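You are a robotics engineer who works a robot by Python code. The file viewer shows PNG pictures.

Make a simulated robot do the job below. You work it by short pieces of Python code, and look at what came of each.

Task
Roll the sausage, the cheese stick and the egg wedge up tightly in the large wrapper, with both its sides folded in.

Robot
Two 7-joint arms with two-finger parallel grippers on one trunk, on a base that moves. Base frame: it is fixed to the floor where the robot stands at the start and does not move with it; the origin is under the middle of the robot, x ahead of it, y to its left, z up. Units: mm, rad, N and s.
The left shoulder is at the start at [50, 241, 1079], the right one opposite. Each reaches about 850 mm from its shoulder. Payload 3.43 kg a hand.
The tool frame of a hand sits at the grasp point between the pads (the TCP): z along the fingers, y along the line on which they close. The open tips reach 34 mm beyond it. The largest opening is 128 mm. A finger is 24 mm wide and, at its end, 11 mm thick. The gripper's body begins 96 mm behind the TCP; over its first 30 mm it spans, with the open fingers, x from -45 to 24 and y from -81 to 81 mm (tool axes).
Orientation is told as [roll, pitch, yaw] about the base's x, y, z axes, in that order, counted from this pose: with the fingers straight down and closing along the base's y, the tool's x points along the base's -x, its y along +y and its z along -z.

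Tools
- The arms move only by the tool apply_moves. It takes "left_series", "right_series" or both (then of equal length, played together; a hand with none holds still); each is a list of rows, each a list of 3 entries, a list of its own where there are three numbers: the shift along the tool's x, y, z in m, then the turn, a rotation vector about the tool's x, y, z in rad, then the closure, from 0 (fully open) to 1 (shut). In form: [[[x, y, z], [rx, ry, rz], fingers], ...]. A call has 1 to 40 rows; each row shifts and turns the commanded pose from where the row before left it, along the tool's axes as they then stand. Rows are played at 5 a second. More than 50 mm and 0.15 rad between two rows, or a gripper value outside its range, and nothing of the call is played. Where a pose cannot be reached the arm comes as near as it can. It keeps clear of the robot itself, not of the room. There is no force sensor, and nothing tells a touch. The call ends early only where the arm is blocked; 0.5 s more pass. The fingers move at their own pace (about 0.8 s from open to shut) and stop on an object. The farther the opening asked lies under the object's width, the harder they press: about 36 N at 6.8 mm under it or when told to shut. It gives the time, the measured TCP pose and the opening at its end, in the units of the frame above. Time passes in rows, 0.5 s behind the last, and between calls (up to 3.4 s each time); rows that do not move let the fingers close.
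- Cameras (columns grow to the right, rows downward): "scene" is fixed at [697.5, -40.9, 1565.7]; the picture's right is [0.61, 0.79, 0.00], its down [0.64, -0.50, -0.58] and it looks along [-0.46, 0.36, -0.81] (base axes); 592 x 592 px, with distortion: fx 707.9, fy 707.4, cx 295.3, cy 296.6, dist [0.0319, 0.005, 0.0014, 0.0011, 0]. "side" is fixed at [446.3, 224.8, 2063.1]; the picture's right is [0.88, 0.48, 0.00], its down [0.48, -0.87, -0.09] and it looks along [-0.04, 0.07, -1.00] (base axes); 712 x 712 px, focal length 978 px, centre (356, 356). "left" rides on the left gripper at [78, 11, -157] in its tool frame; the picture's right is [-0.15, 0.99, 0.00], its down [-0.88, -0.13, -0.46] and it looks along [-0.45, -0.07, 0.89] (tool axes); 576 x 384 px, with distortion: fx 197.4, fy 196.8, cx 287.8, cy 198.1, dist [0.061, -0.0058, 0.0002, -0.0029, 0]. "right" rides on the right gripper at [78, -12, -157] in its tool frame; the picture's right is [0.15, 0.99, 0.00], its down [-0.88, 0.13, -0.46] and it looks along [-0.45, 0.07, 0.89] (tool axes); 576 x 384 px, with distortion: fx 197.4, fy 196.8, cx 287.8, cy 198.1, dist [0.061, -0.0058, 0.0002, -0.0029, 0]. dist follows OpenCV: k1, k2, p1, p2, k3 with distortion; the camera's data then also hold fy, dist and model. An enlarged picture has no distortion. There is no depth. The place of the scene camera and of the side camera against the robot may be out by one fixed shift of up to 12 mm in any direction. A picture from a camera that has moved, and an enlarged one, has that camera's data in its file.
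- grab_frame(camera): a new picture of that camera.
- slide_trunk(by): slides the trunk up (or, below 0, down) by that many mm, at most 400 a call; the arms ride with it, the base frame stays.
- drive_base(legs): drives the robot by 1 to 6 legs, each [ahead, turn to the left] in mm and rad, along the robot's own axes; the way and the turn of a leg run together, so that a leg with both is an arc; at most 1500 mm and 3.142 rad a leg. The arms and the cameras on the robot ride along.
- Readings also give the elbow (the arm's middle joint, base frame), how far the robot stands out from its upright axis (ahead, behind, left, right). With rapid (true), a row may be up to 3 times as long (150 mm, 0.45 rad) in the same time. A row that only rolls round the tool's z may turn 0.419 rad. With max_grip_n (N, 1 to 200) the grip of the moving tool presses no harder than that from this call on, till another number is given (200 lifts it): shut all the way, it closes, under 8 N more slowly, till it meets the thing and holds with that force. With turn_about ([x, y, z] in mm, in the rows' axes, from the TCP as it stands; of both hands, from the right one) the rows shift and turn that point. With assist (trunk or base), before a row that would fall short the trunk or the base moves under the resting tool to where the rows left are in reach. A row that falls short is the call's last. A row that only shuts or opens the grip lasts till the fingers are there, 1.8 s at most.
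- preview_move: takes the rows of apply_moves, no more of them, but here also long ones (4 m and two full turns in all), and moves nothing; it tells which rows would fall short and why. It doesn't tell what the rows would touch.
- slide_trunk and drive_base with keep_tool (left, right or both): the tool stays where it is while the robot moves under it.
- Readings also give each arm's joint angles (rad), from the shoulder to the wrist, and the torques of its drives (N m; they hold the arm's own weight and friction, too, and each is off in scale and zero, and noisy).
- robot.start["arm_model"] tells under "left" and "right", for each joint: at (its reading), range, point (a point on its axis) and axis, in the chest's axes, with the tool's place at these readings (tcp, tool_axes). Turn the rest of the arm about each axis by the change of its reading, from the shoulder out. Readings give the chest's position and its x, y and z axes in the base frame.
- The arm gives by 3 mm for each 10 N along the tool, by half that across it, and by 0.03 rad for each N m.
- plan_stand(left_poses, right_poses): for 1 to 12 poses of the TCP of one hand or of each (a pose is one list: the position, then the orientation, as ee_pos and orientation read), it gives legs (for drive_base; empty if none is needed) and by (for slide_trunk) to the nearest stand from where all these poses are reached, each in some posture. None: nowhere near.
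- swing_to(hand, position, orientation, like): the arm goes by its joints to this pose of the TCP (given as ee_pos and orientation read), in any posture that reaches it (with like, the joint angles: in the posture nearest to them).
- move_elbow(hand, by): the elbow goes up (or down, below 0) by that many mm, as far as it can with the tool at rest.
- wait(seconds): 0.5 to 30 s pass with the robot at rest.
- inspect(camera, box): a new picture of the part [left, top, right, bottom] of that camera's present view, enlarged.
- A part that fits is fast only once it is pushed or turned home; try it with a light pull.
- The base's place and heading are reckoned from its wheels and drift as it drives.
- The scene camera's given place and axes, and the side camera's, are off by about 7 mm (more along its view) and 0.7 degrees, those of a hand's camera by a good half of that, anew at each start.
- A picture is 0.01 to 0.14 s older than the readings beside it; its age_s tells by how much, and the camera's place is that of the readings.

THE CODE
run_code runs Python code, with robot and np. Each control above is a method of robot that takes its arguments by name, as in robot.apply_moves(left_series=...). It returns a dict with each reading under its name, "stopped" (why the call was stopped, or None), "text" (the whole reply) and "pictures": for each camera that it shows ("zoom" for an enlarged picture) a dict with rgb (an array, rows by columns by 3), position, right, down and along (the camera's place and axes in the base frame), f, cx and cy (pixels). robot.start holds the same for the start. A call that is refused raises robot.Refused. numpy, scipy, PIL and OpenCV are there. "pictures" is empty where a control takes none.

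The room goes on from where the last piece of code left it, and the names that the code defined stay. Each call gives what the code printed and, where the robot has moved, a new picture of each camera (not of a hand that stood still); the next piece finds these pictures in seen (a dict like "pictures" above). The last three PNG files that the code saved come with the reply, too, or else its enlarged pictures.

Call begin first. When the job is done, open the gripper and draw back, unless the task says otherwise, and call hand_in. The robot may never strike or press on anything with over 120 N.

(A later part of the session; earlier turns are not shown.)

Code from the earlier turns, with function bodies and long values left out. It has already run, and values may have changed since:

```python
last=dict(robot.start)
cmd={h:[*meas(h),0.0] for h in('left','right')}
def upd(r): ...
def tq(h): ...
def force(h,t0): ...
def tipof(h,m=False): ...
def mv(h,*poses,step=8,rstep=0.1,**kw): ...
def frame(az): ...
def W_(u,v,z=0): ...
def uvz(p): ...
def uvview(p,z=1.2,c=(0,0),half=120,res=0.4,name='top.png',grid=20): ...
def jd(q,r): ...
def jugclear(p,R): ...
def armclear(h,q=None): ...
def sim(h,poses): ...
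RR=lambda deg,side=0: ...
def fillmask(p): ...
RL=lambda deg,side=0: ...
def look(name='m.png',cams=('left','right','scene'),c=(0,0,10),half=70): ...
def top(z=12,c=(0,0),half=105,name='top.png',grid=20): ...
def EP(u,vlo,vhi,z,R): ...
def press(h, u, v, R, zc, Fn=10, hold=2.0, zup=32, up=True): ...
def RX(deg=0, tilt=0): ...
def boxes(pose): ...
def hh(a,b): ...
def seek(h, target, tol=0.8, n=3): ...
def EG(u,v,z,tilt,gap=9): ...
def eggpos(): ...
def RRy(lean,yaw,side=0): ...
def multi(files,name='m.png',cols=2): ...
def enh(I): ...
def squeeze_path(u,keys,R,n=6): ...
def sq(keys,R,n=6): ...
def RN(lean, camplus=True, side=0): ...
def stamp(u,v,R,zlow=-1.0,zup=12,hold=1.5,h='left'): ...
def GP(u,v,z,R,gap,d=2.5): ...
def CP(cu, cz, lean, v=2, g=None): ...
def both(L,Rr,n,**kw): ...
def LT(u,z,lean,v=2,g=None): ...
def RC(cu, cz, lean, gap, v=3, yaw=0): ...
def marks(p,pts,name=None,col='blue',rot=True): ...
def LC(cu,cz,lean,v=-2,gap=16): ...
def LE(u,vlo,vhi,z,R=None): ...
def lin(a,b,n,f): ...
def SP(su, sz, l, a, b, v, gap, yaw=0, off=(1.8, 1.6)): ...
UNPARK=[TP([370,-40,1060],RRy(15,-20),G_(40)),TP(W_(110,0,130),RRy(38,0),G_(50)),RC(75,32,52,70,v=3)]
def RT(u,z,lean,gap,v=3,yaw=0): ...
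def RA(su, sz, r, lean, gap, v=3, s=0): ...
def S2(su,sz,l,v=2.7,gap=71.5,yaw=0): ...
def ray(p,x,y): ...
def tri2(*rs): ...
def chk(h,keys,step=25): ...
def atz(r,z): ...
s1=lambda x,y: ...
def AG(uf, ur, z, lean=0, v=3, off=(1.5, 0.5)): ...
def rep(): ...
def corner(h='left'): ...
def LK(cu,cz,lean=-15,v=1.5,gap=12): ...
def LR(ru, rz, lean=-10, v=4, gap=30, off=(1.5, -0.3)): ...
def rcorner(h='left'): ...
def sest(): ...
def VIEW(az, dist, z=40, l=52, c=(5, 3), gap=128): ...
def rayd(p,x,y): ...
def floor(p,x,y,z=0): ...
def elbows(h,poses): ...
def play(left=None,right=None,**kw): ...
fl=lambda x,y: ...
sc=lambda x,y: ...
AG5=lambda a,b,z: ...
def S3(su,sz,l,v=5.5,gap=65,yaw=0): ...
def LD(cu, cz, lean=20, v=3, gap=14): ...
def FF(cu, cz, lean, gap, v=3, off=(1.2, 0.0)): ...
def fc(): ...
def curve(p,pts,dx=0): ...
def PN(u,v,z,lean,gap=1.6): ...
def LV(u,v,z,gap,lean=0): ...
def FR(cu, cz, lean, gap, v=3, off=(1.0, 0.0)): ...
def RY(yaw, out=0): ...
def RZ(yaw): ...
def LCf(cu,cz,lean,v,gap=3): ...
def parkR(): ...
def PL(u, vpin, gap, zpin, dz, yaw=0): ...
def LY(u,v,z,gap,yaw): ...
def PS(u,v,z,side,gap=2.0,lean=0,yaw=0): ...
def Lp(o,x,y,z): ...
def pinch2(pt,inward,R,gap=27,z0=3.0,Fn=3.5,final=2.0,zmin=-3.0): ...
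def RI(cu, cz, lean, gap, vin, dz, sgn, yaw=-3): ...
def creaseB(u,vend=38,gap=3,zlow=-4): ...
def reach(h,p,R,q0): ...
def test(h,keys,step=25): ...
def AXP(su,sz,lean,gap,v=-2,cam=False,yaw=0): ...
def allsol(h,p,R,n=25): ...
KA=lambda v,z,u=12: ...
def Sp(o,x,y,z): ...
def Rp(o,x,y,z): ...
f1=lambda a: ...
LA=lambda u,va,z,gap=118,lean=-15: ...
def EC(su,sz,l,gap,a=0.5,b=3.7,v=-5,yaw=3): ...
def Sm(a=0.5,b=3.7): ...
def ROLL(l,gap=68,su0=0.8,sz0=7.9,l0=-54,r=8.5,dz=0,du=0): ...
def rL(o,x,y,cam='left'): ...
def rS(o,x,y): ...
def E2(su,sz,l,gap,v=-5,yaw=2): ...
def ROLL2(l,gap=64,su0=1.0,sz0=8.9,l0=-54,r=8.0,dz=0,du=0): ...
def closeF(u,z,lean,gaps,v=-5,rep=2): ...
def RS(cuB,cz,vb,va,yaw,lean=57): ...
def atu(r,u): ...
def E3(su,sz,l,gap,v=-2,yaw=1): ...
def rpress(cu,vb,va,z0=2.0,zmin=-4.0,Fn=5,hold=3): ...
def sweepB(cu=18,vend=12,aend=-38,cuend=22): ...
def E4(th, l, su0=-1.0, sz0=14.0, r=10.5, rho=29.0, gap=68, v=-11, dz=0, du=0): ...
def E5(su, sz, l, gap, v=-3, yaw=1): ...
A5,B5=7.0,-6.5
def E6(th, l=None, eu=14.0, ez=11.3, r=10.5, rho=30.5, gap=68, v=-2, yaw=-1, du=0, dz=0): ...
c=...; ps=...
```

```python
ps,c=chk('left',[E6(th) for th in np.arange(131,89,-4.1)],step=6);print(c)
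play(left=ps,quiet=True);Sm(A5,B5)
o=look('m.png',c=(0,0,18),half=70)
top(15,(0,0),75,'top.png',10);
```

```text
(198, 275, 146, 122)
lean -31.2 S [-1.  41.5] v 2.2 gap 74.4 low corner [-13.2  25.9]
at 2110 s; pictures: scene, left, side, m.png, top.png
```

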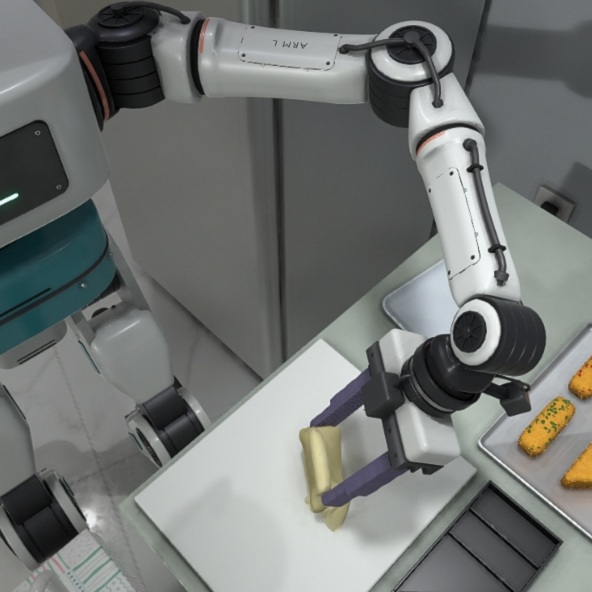

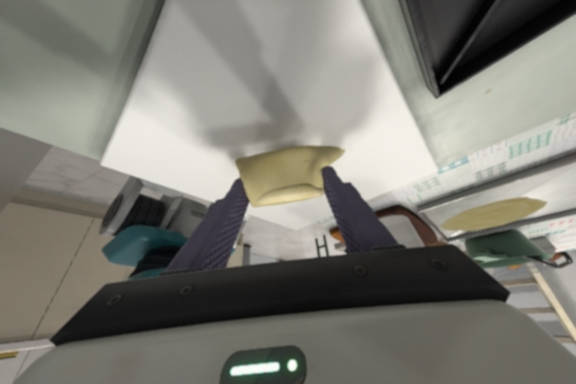

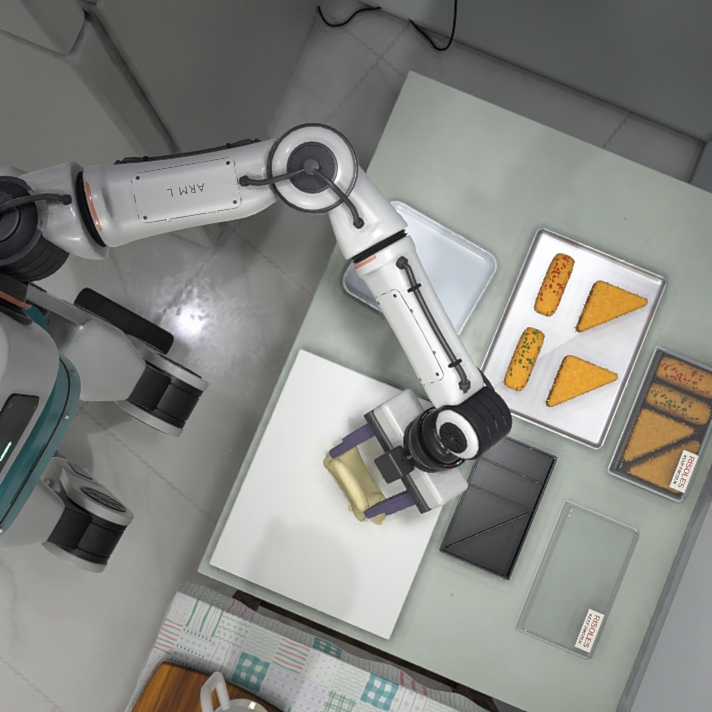

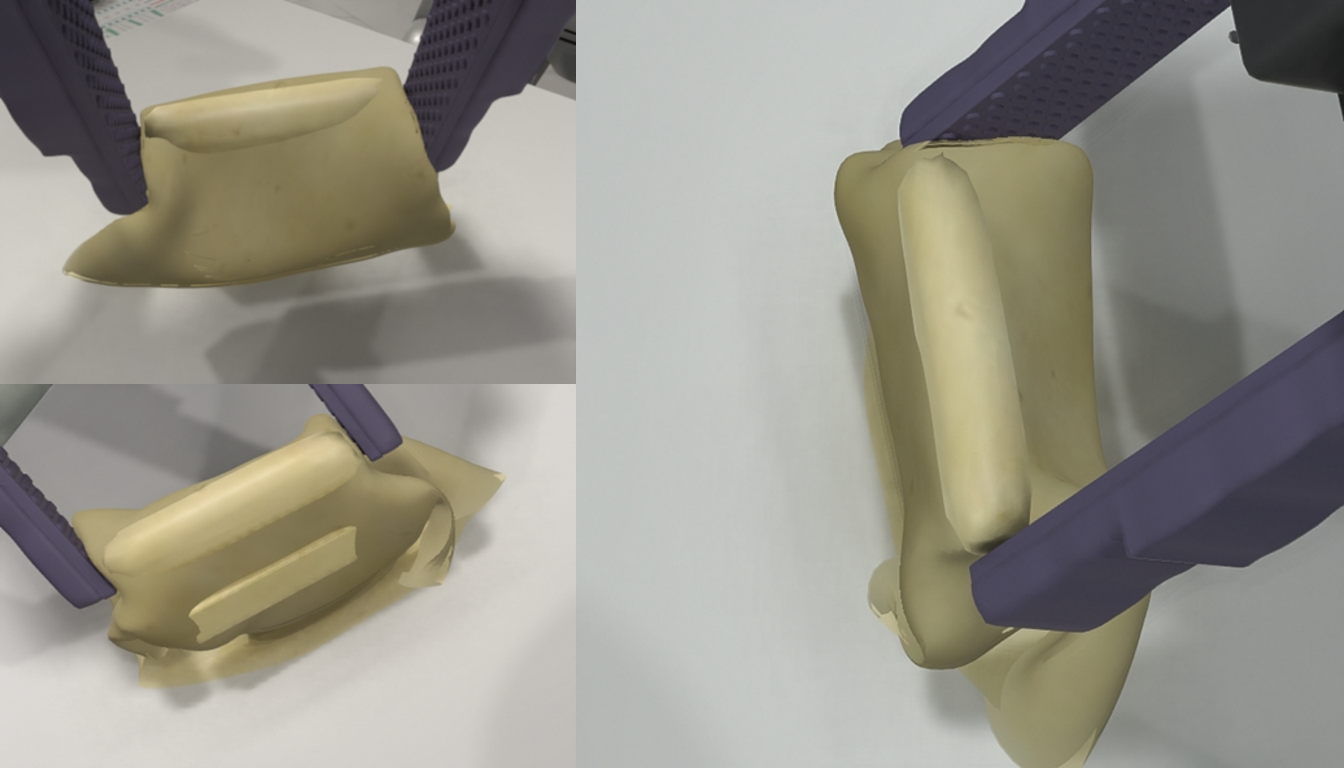

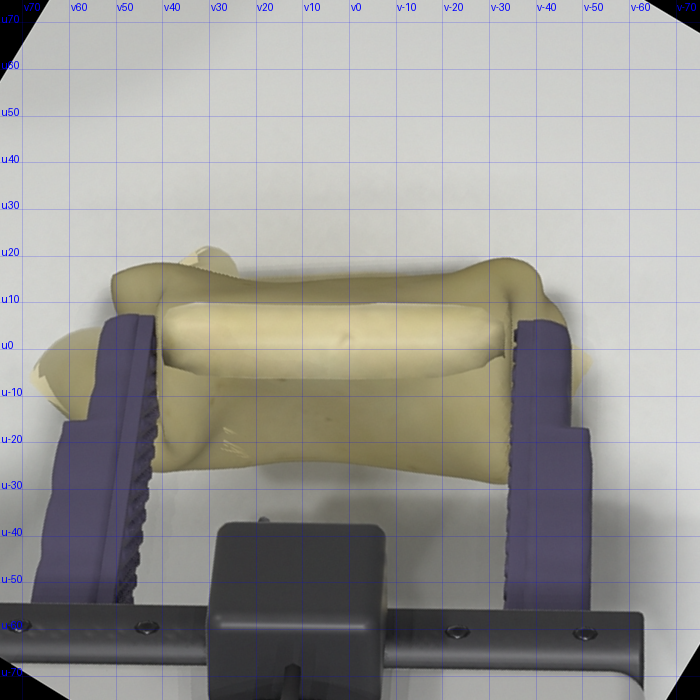

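```python
ps,c=chk('left',[E6(th) for th in np.arange(86,69,-4)],step=6);print(c)
play(left=ps,quiet=True);Sm(A5,B5)
ps,c=chk('right',UNPARK[:2]+[RC(75,25,56,60,v=3,yaw=-6),RC(60,6,57,100,v=5,yaw=-3)],step=20);print(c)
assert c[0]>10 and c[1]>12 and c[2]>12 and c[3]>6
play(right=ps,quiet=True)
o=look('m.png',c=(0,5,18),half=70)
top(12,(-5,5),75,'top.png',10);
```

```text
(379, 446, 266, 54)
lean -51.2 S [-14.6  42.3] v 0.8 gap 74.4 low corner [-20.8  23.5]
(48, 55, 25, 23)
at 2118 s; pictures: scene, right, left, side, m.png, top.png
```

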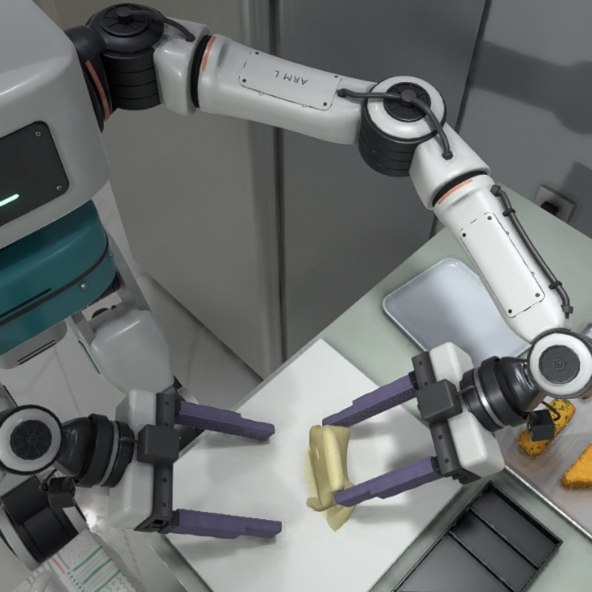

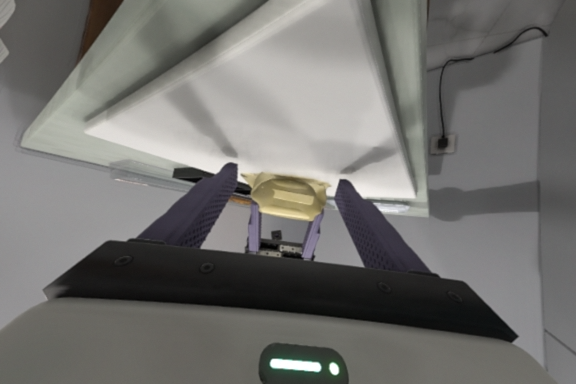

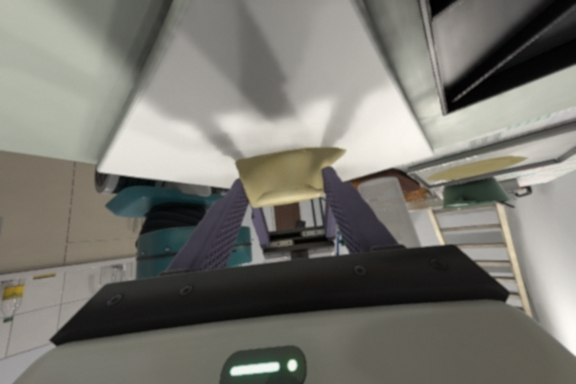

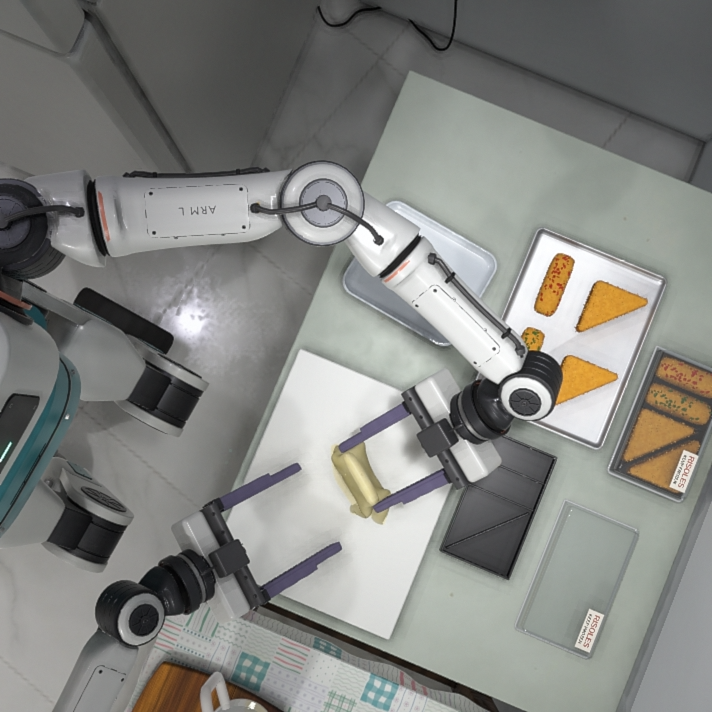

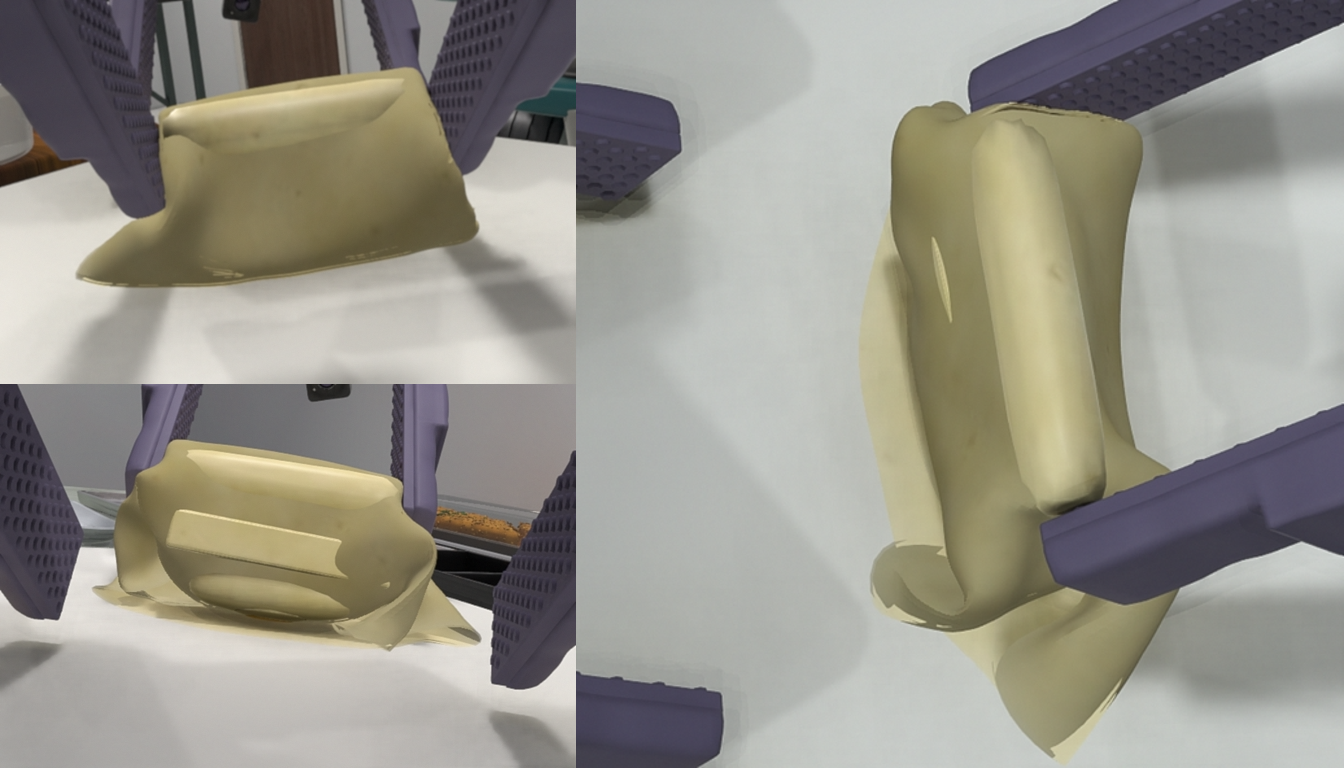

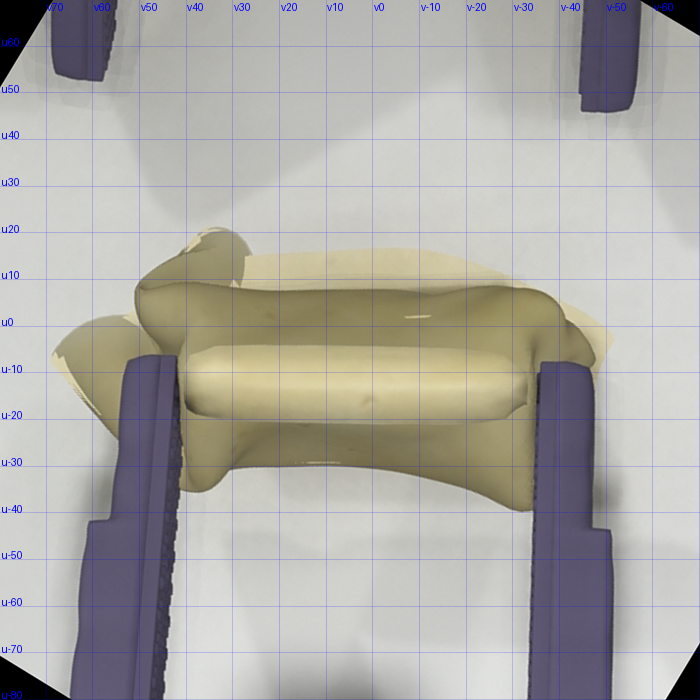

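```python
ps,c=chk('left',[E6(th,-52) for th in np.arange(66,44,-3.5)],step=6);print(c)
play(left=ps,quiet=True);Sm(A5,B5)
ps,c=chk('right',[RC(40,8,57,10,v=2,yaw=-1)],step=6);print(c)
play(right=ps,quiet=True)
o=look('m.png',c=(-10,5,15),half=70)
top(8,(-10,5),75,'top.png',10);
```

```text
(431, 57, 279, 47)
lean -51.5 S [-32.  32.] v 0.9 gap 74.4 low corner [-38.   13.2]
(36, 52, 33, 23)
at 2121 s; pictures: scene, right, left, side, m.png, top.png
```

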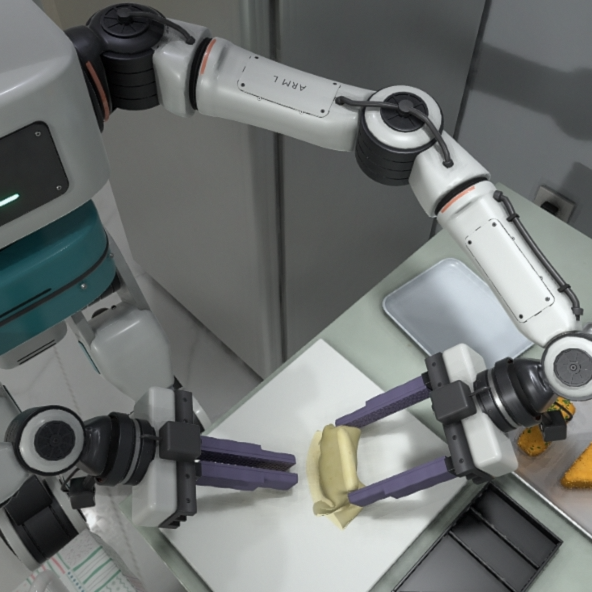

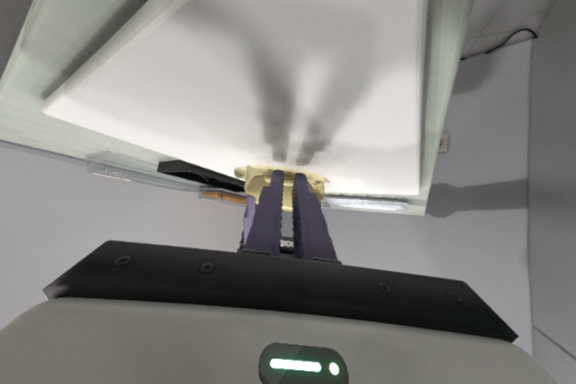

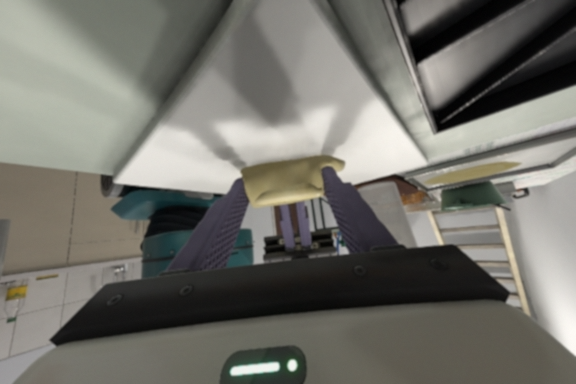

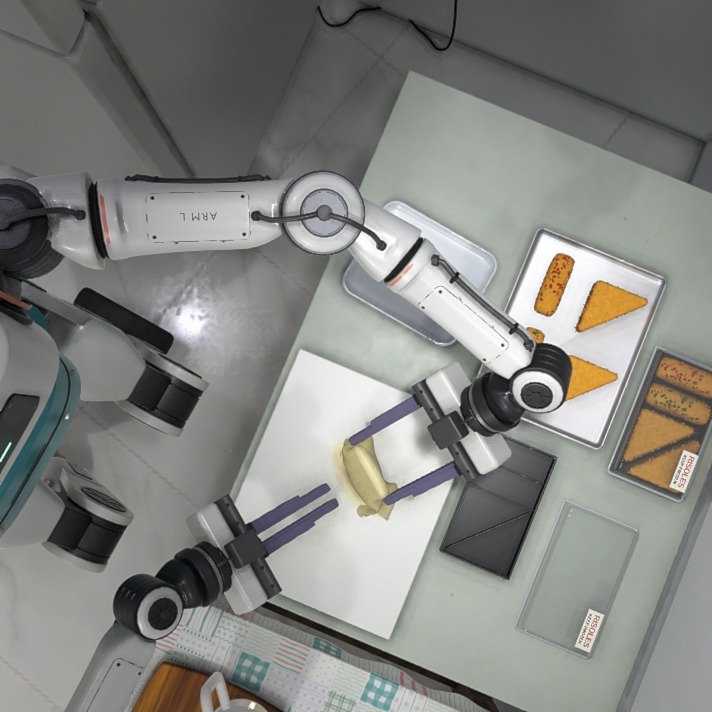

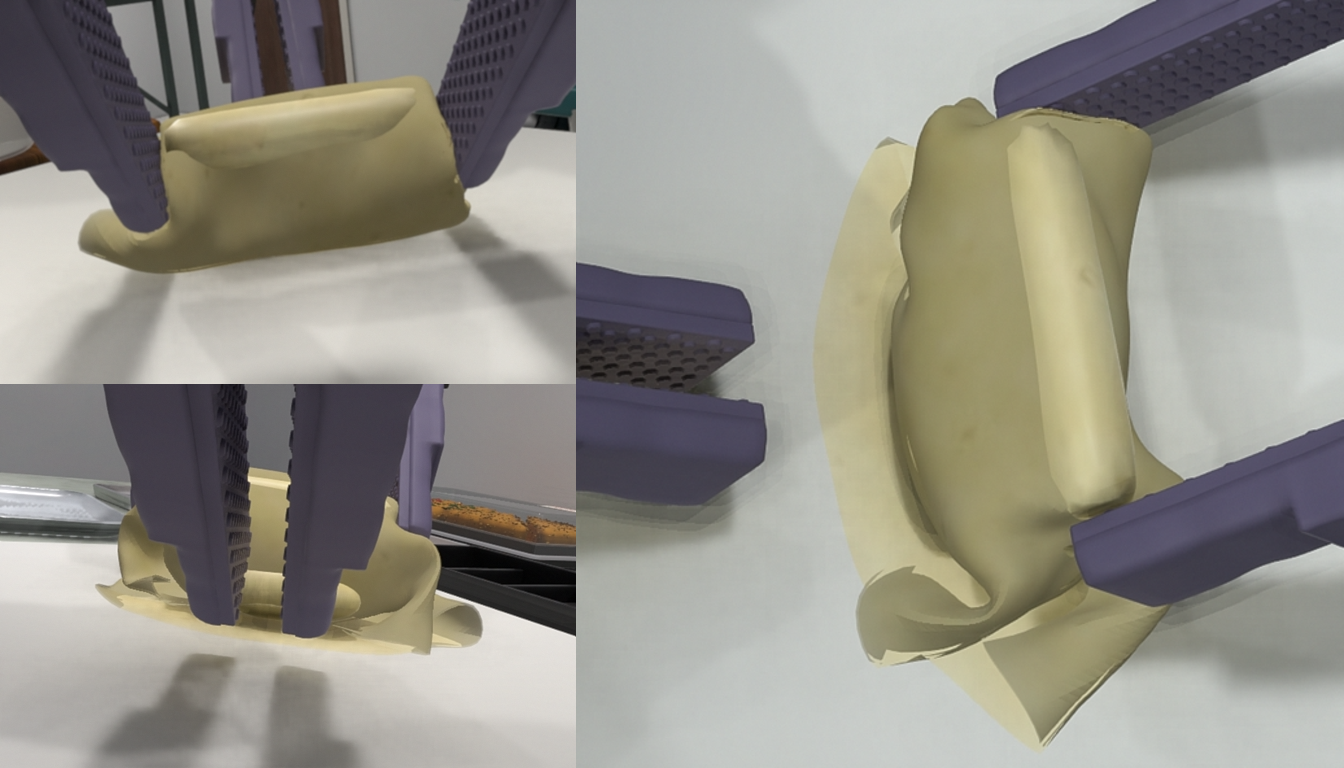

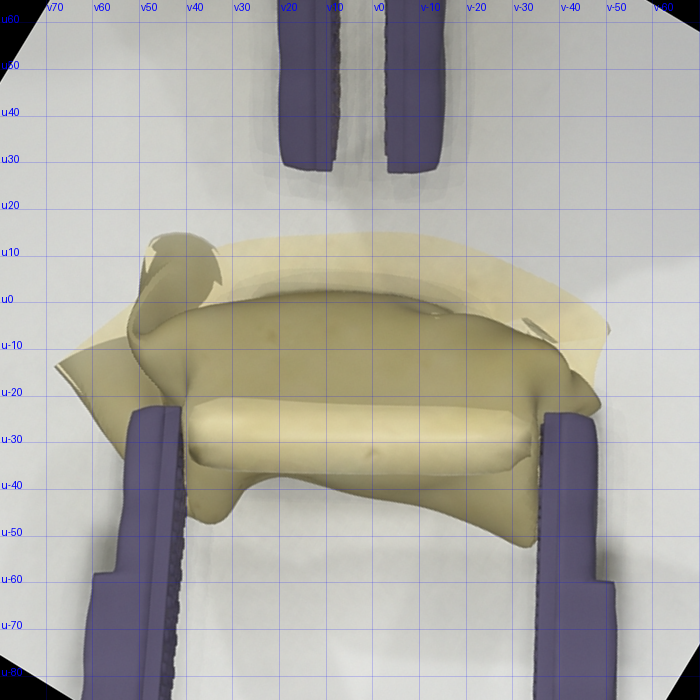

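```python
mv('right',RC(16,4,57,10,v=2,yaw=-1),RC(9.5,3,57,10,v=2,yaw=-1),step=3,quiet=True)
t0=tq('right');tl=tq('left')
mv('right',RC(9.5,-2,57,10,v=2,yaw=-1),step=1.2,quiet=True)
print((uvz(tipof('right',True))-uvz(tipof('right'))).round(1),force('right',t0).round(1))
mv('right',RC(24,-2,57,10,v=2,yaw=-1),step=1.5,quiet=True)
print((uvz(tipof('right',True))-uvz(tipof('right'))).round(1),force('right',t0).round(1),force('left',tl).round(1))
o=look('m.png',c=(-10,5,15),half=70)
top(8,(-10,5),75,'top.png',10);
```

```text
[-0.2  1.6  4.8] [-1.  -2.2 -1.5]
[-0.1  0.6  4.1] [-2.6 -3.9 -2.9] [ 0.1  0.1 -0. ]
at 2127 s; pictures: scene, right, side, m.png, top.png
```

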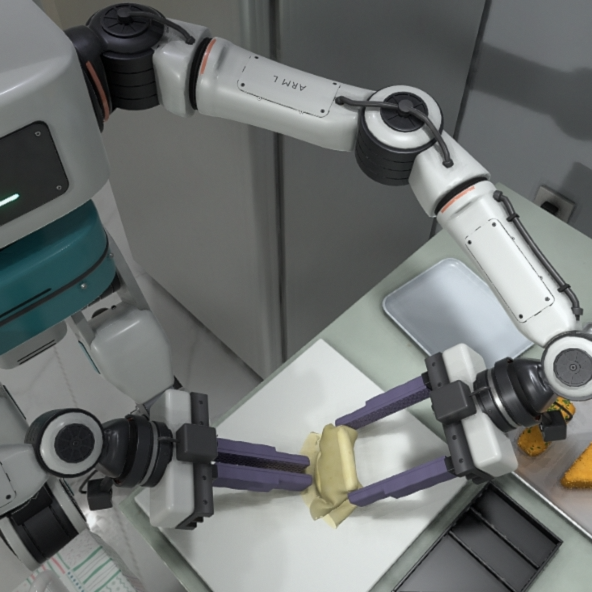

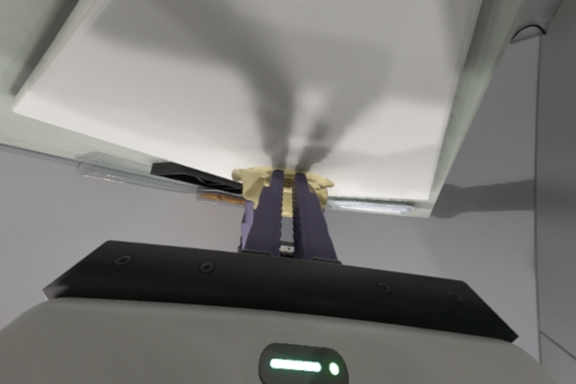

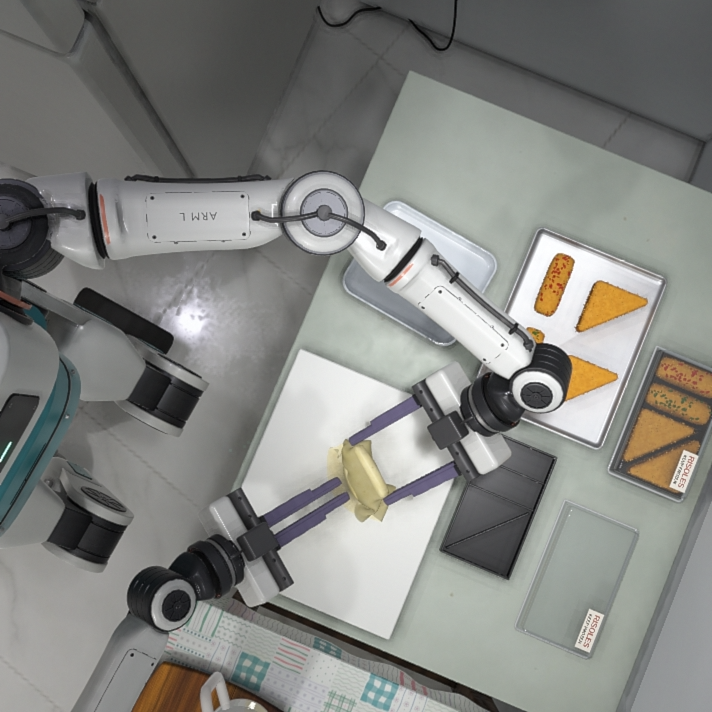

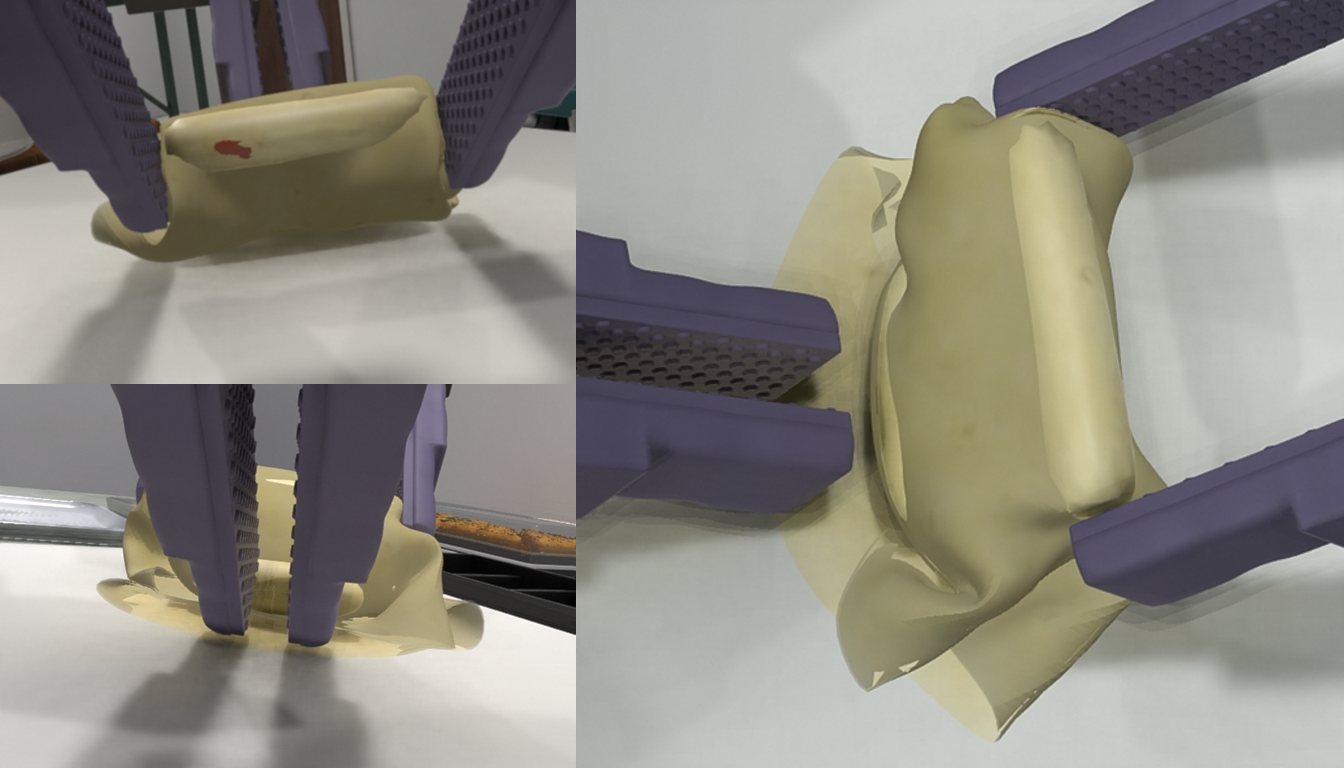

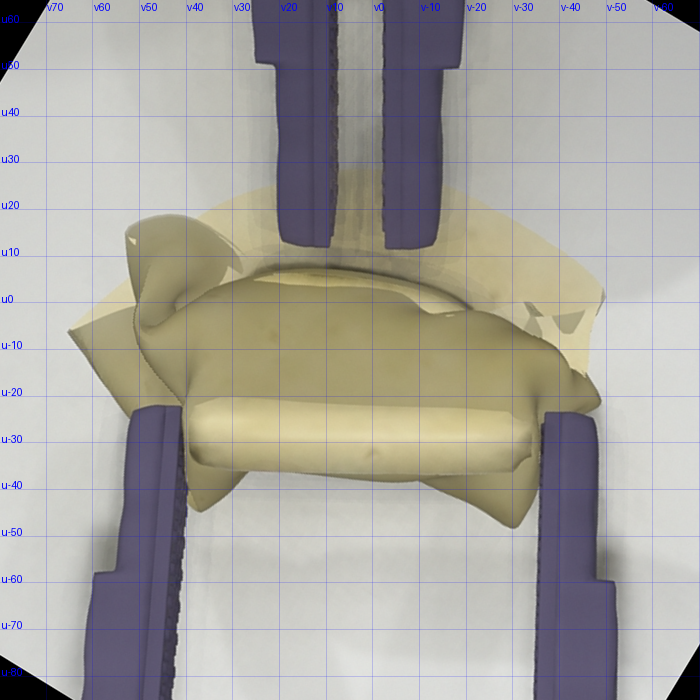

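```python
mv('right',RC(29,-2,57,10,v=2,yaw=-1),step=1.0,quiet=True)
print((uvz(tipof('right',True))-uvz(tipof('right'))).round(1),force('right',t0).round(1),force('left',tl).round(1));Sm(A5,B5)
o=look('m.png',c=(-10,5,15),half=70)
top(8,(-10,5),75,'top.png',10);
```

```text
[0.9 0.4 4.4] [-2.8 -4.  -3. ] [0.1 0.2 0.1]
lean -51.5 S [-31.9  32.2] v 0.9 gap 74.4 low corner [-38.   13.4]
at 2128 s; pictures: scene, right, side, m.png, top.png
```

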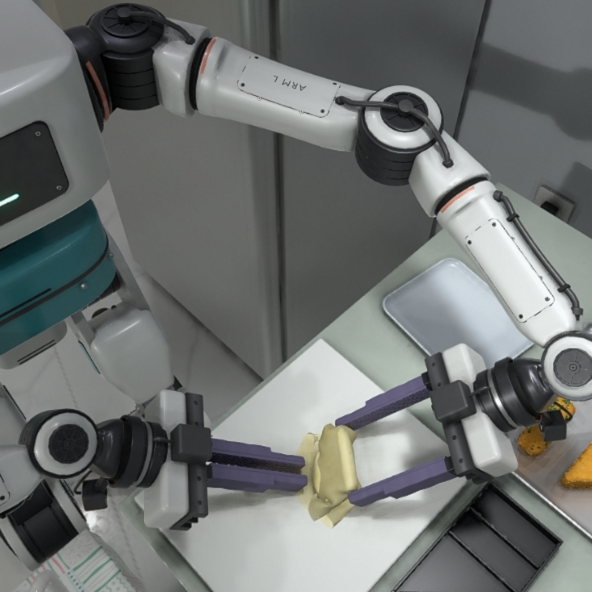

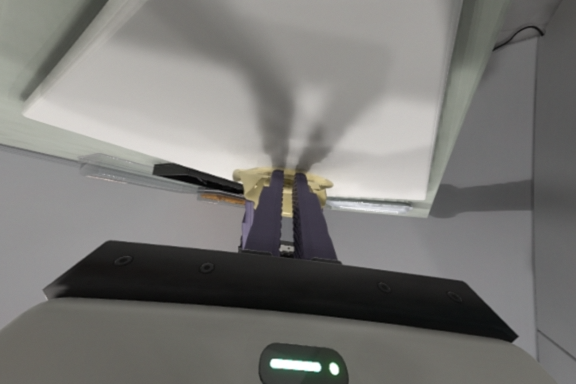

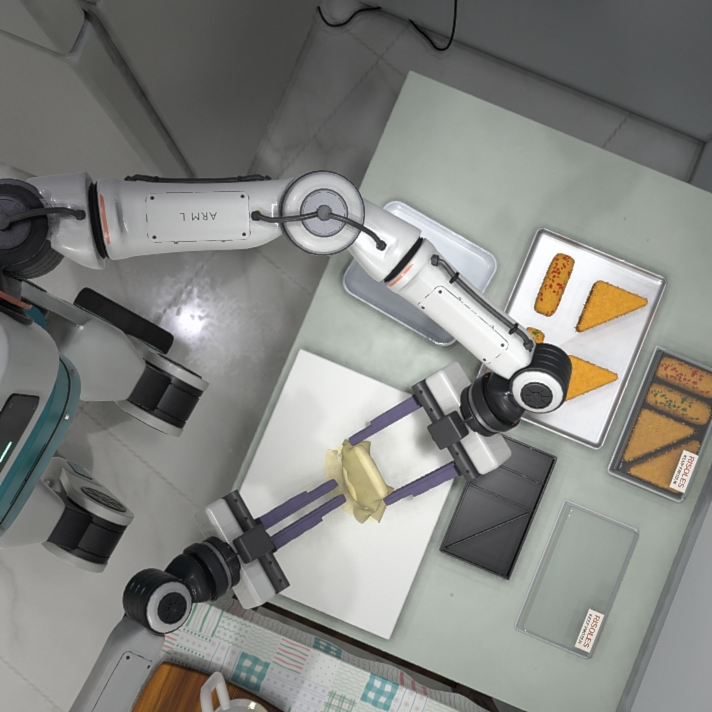

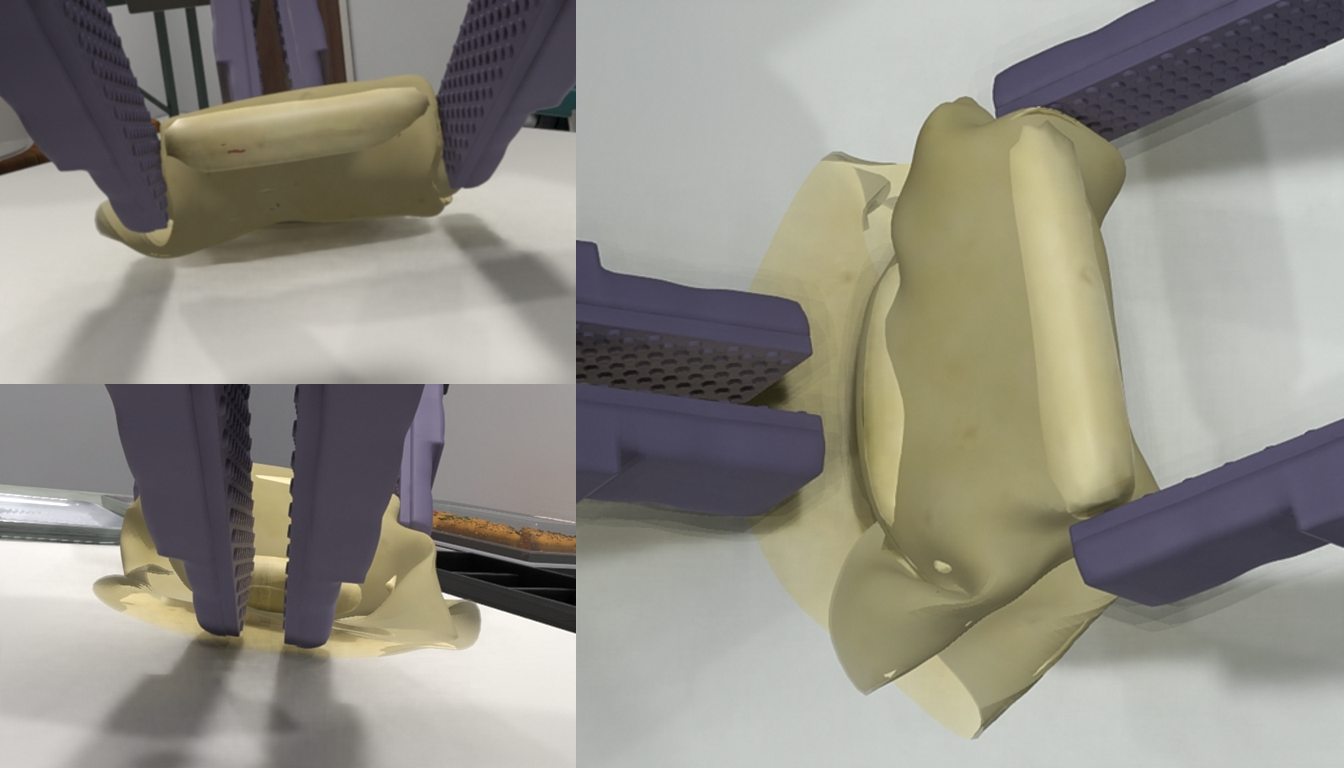

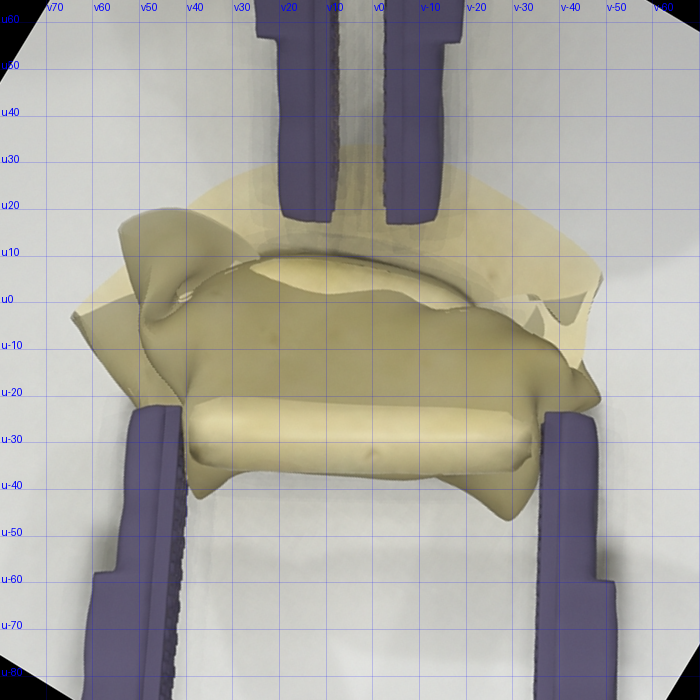

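```python
mv('right',RC(29,3,57,10,v=2,yaw=-1),RC(32,14,57,10,v=2,yaw=-1),step=2,quiet=True)
top(8,(-10,5),75,'top0.png',10)
ps,c=chk('right',[RS(36,30,60,-44,-3),RS(20,20,74,-48,-3),RS(6,5,74,-48,-3),RS(4,1,74,-48,-3)],step=4);print(c)
assert c[0]>10 and c[1]>3 and c[2]>12 and c[3]>6
play(right=ps[:len(ps)//2],quiet=True);upd(robot.wait(seconds=1.0))
play(right=ps[len(ps)//2:],quiet=True)
print((uvz(tipof('right',True))-uvz(tipof('right'))).round(1),last['right_finger_gap'])
o=look('m.png',c=(-10,5,15),half=75)
top(8,(-10,5),75,'top.png',10);
```

```text
(18, 13, 39, 18)
[-0.7  0.2  2.3] 122.0
at 2136 s; pictures: scene, right, side, top0.png, m.png, top.png
```

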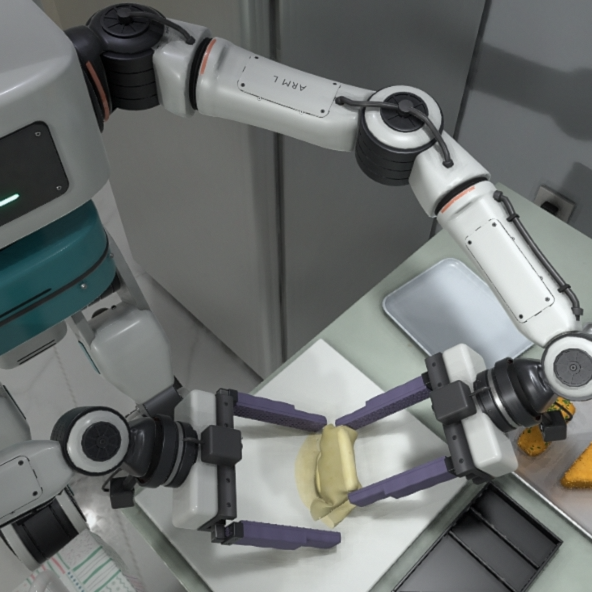

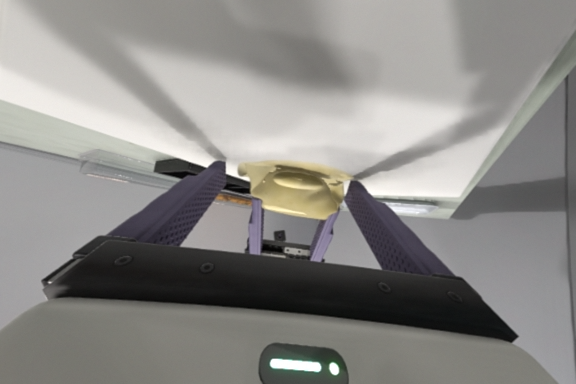

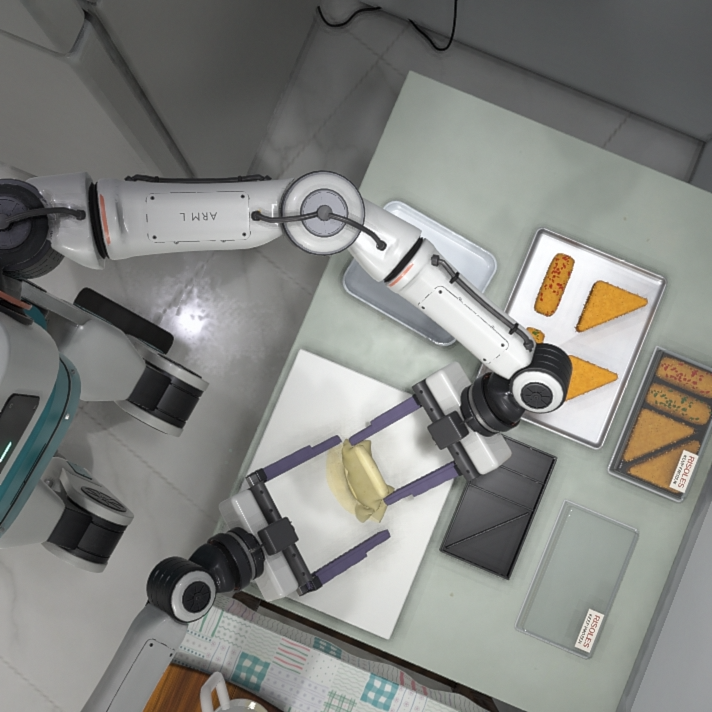

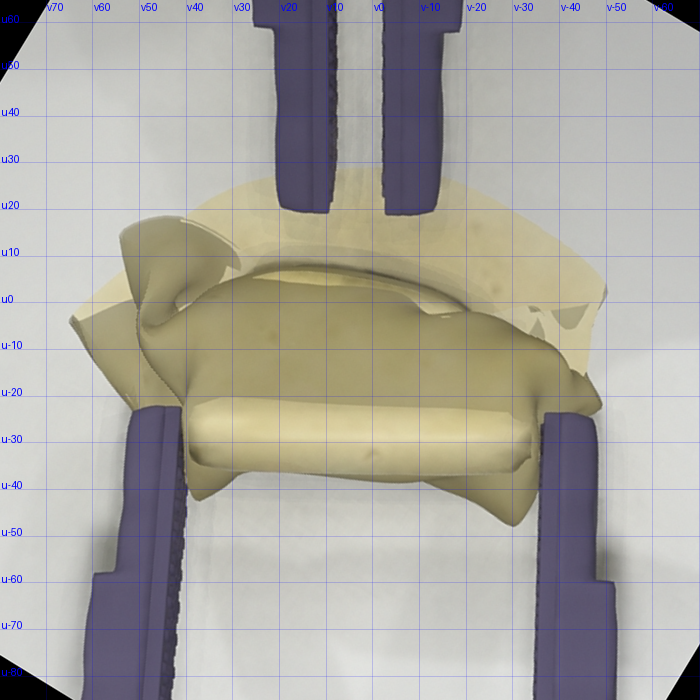

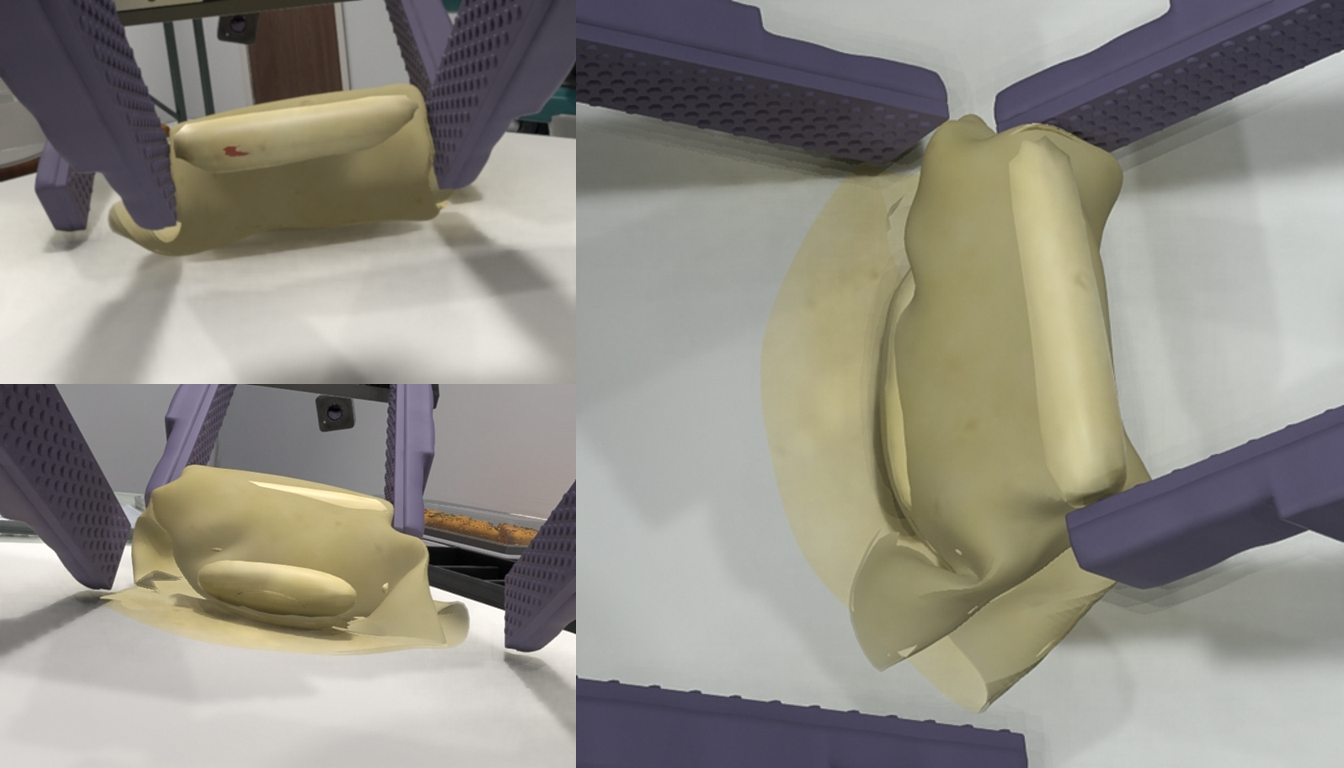

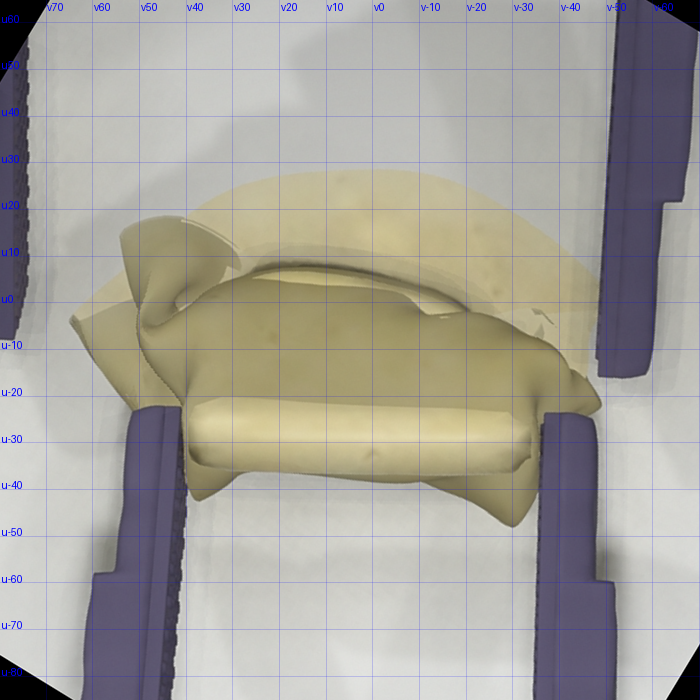

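```python
n=11
ks=[RS(4+2*i/n,2+5*min(1,max(0,(i-3)/4)),74-33*i/n,-48+7*max(0,(i-5))/6,-3) for i in range(1,n+1)]
print(min(round(hh(tuple(cmd['left']),p)) for p in ks))
play(right=ks+ks[-1:]*3,quiet=True)
t0=tq('right')
mv('right',RS(6,-1.5,41,-41,-3),step=1.5,quiet=True)
print((uvz(tipof('right',True))-uvz(tipof('right'))).round(1),last['right_finger_gap'],force('right',t0).round(1))
o=look('m.png',c=(-10,5,15),half=70)
top(8,(-10,5),75,'top.png',10);
```

```text
12
[-1.3 -1.2  5.5] 81.9 [-2.1 -2.7 -4. ]
at 2141 s; pictures: scene, right, side, m.png, top.png
```

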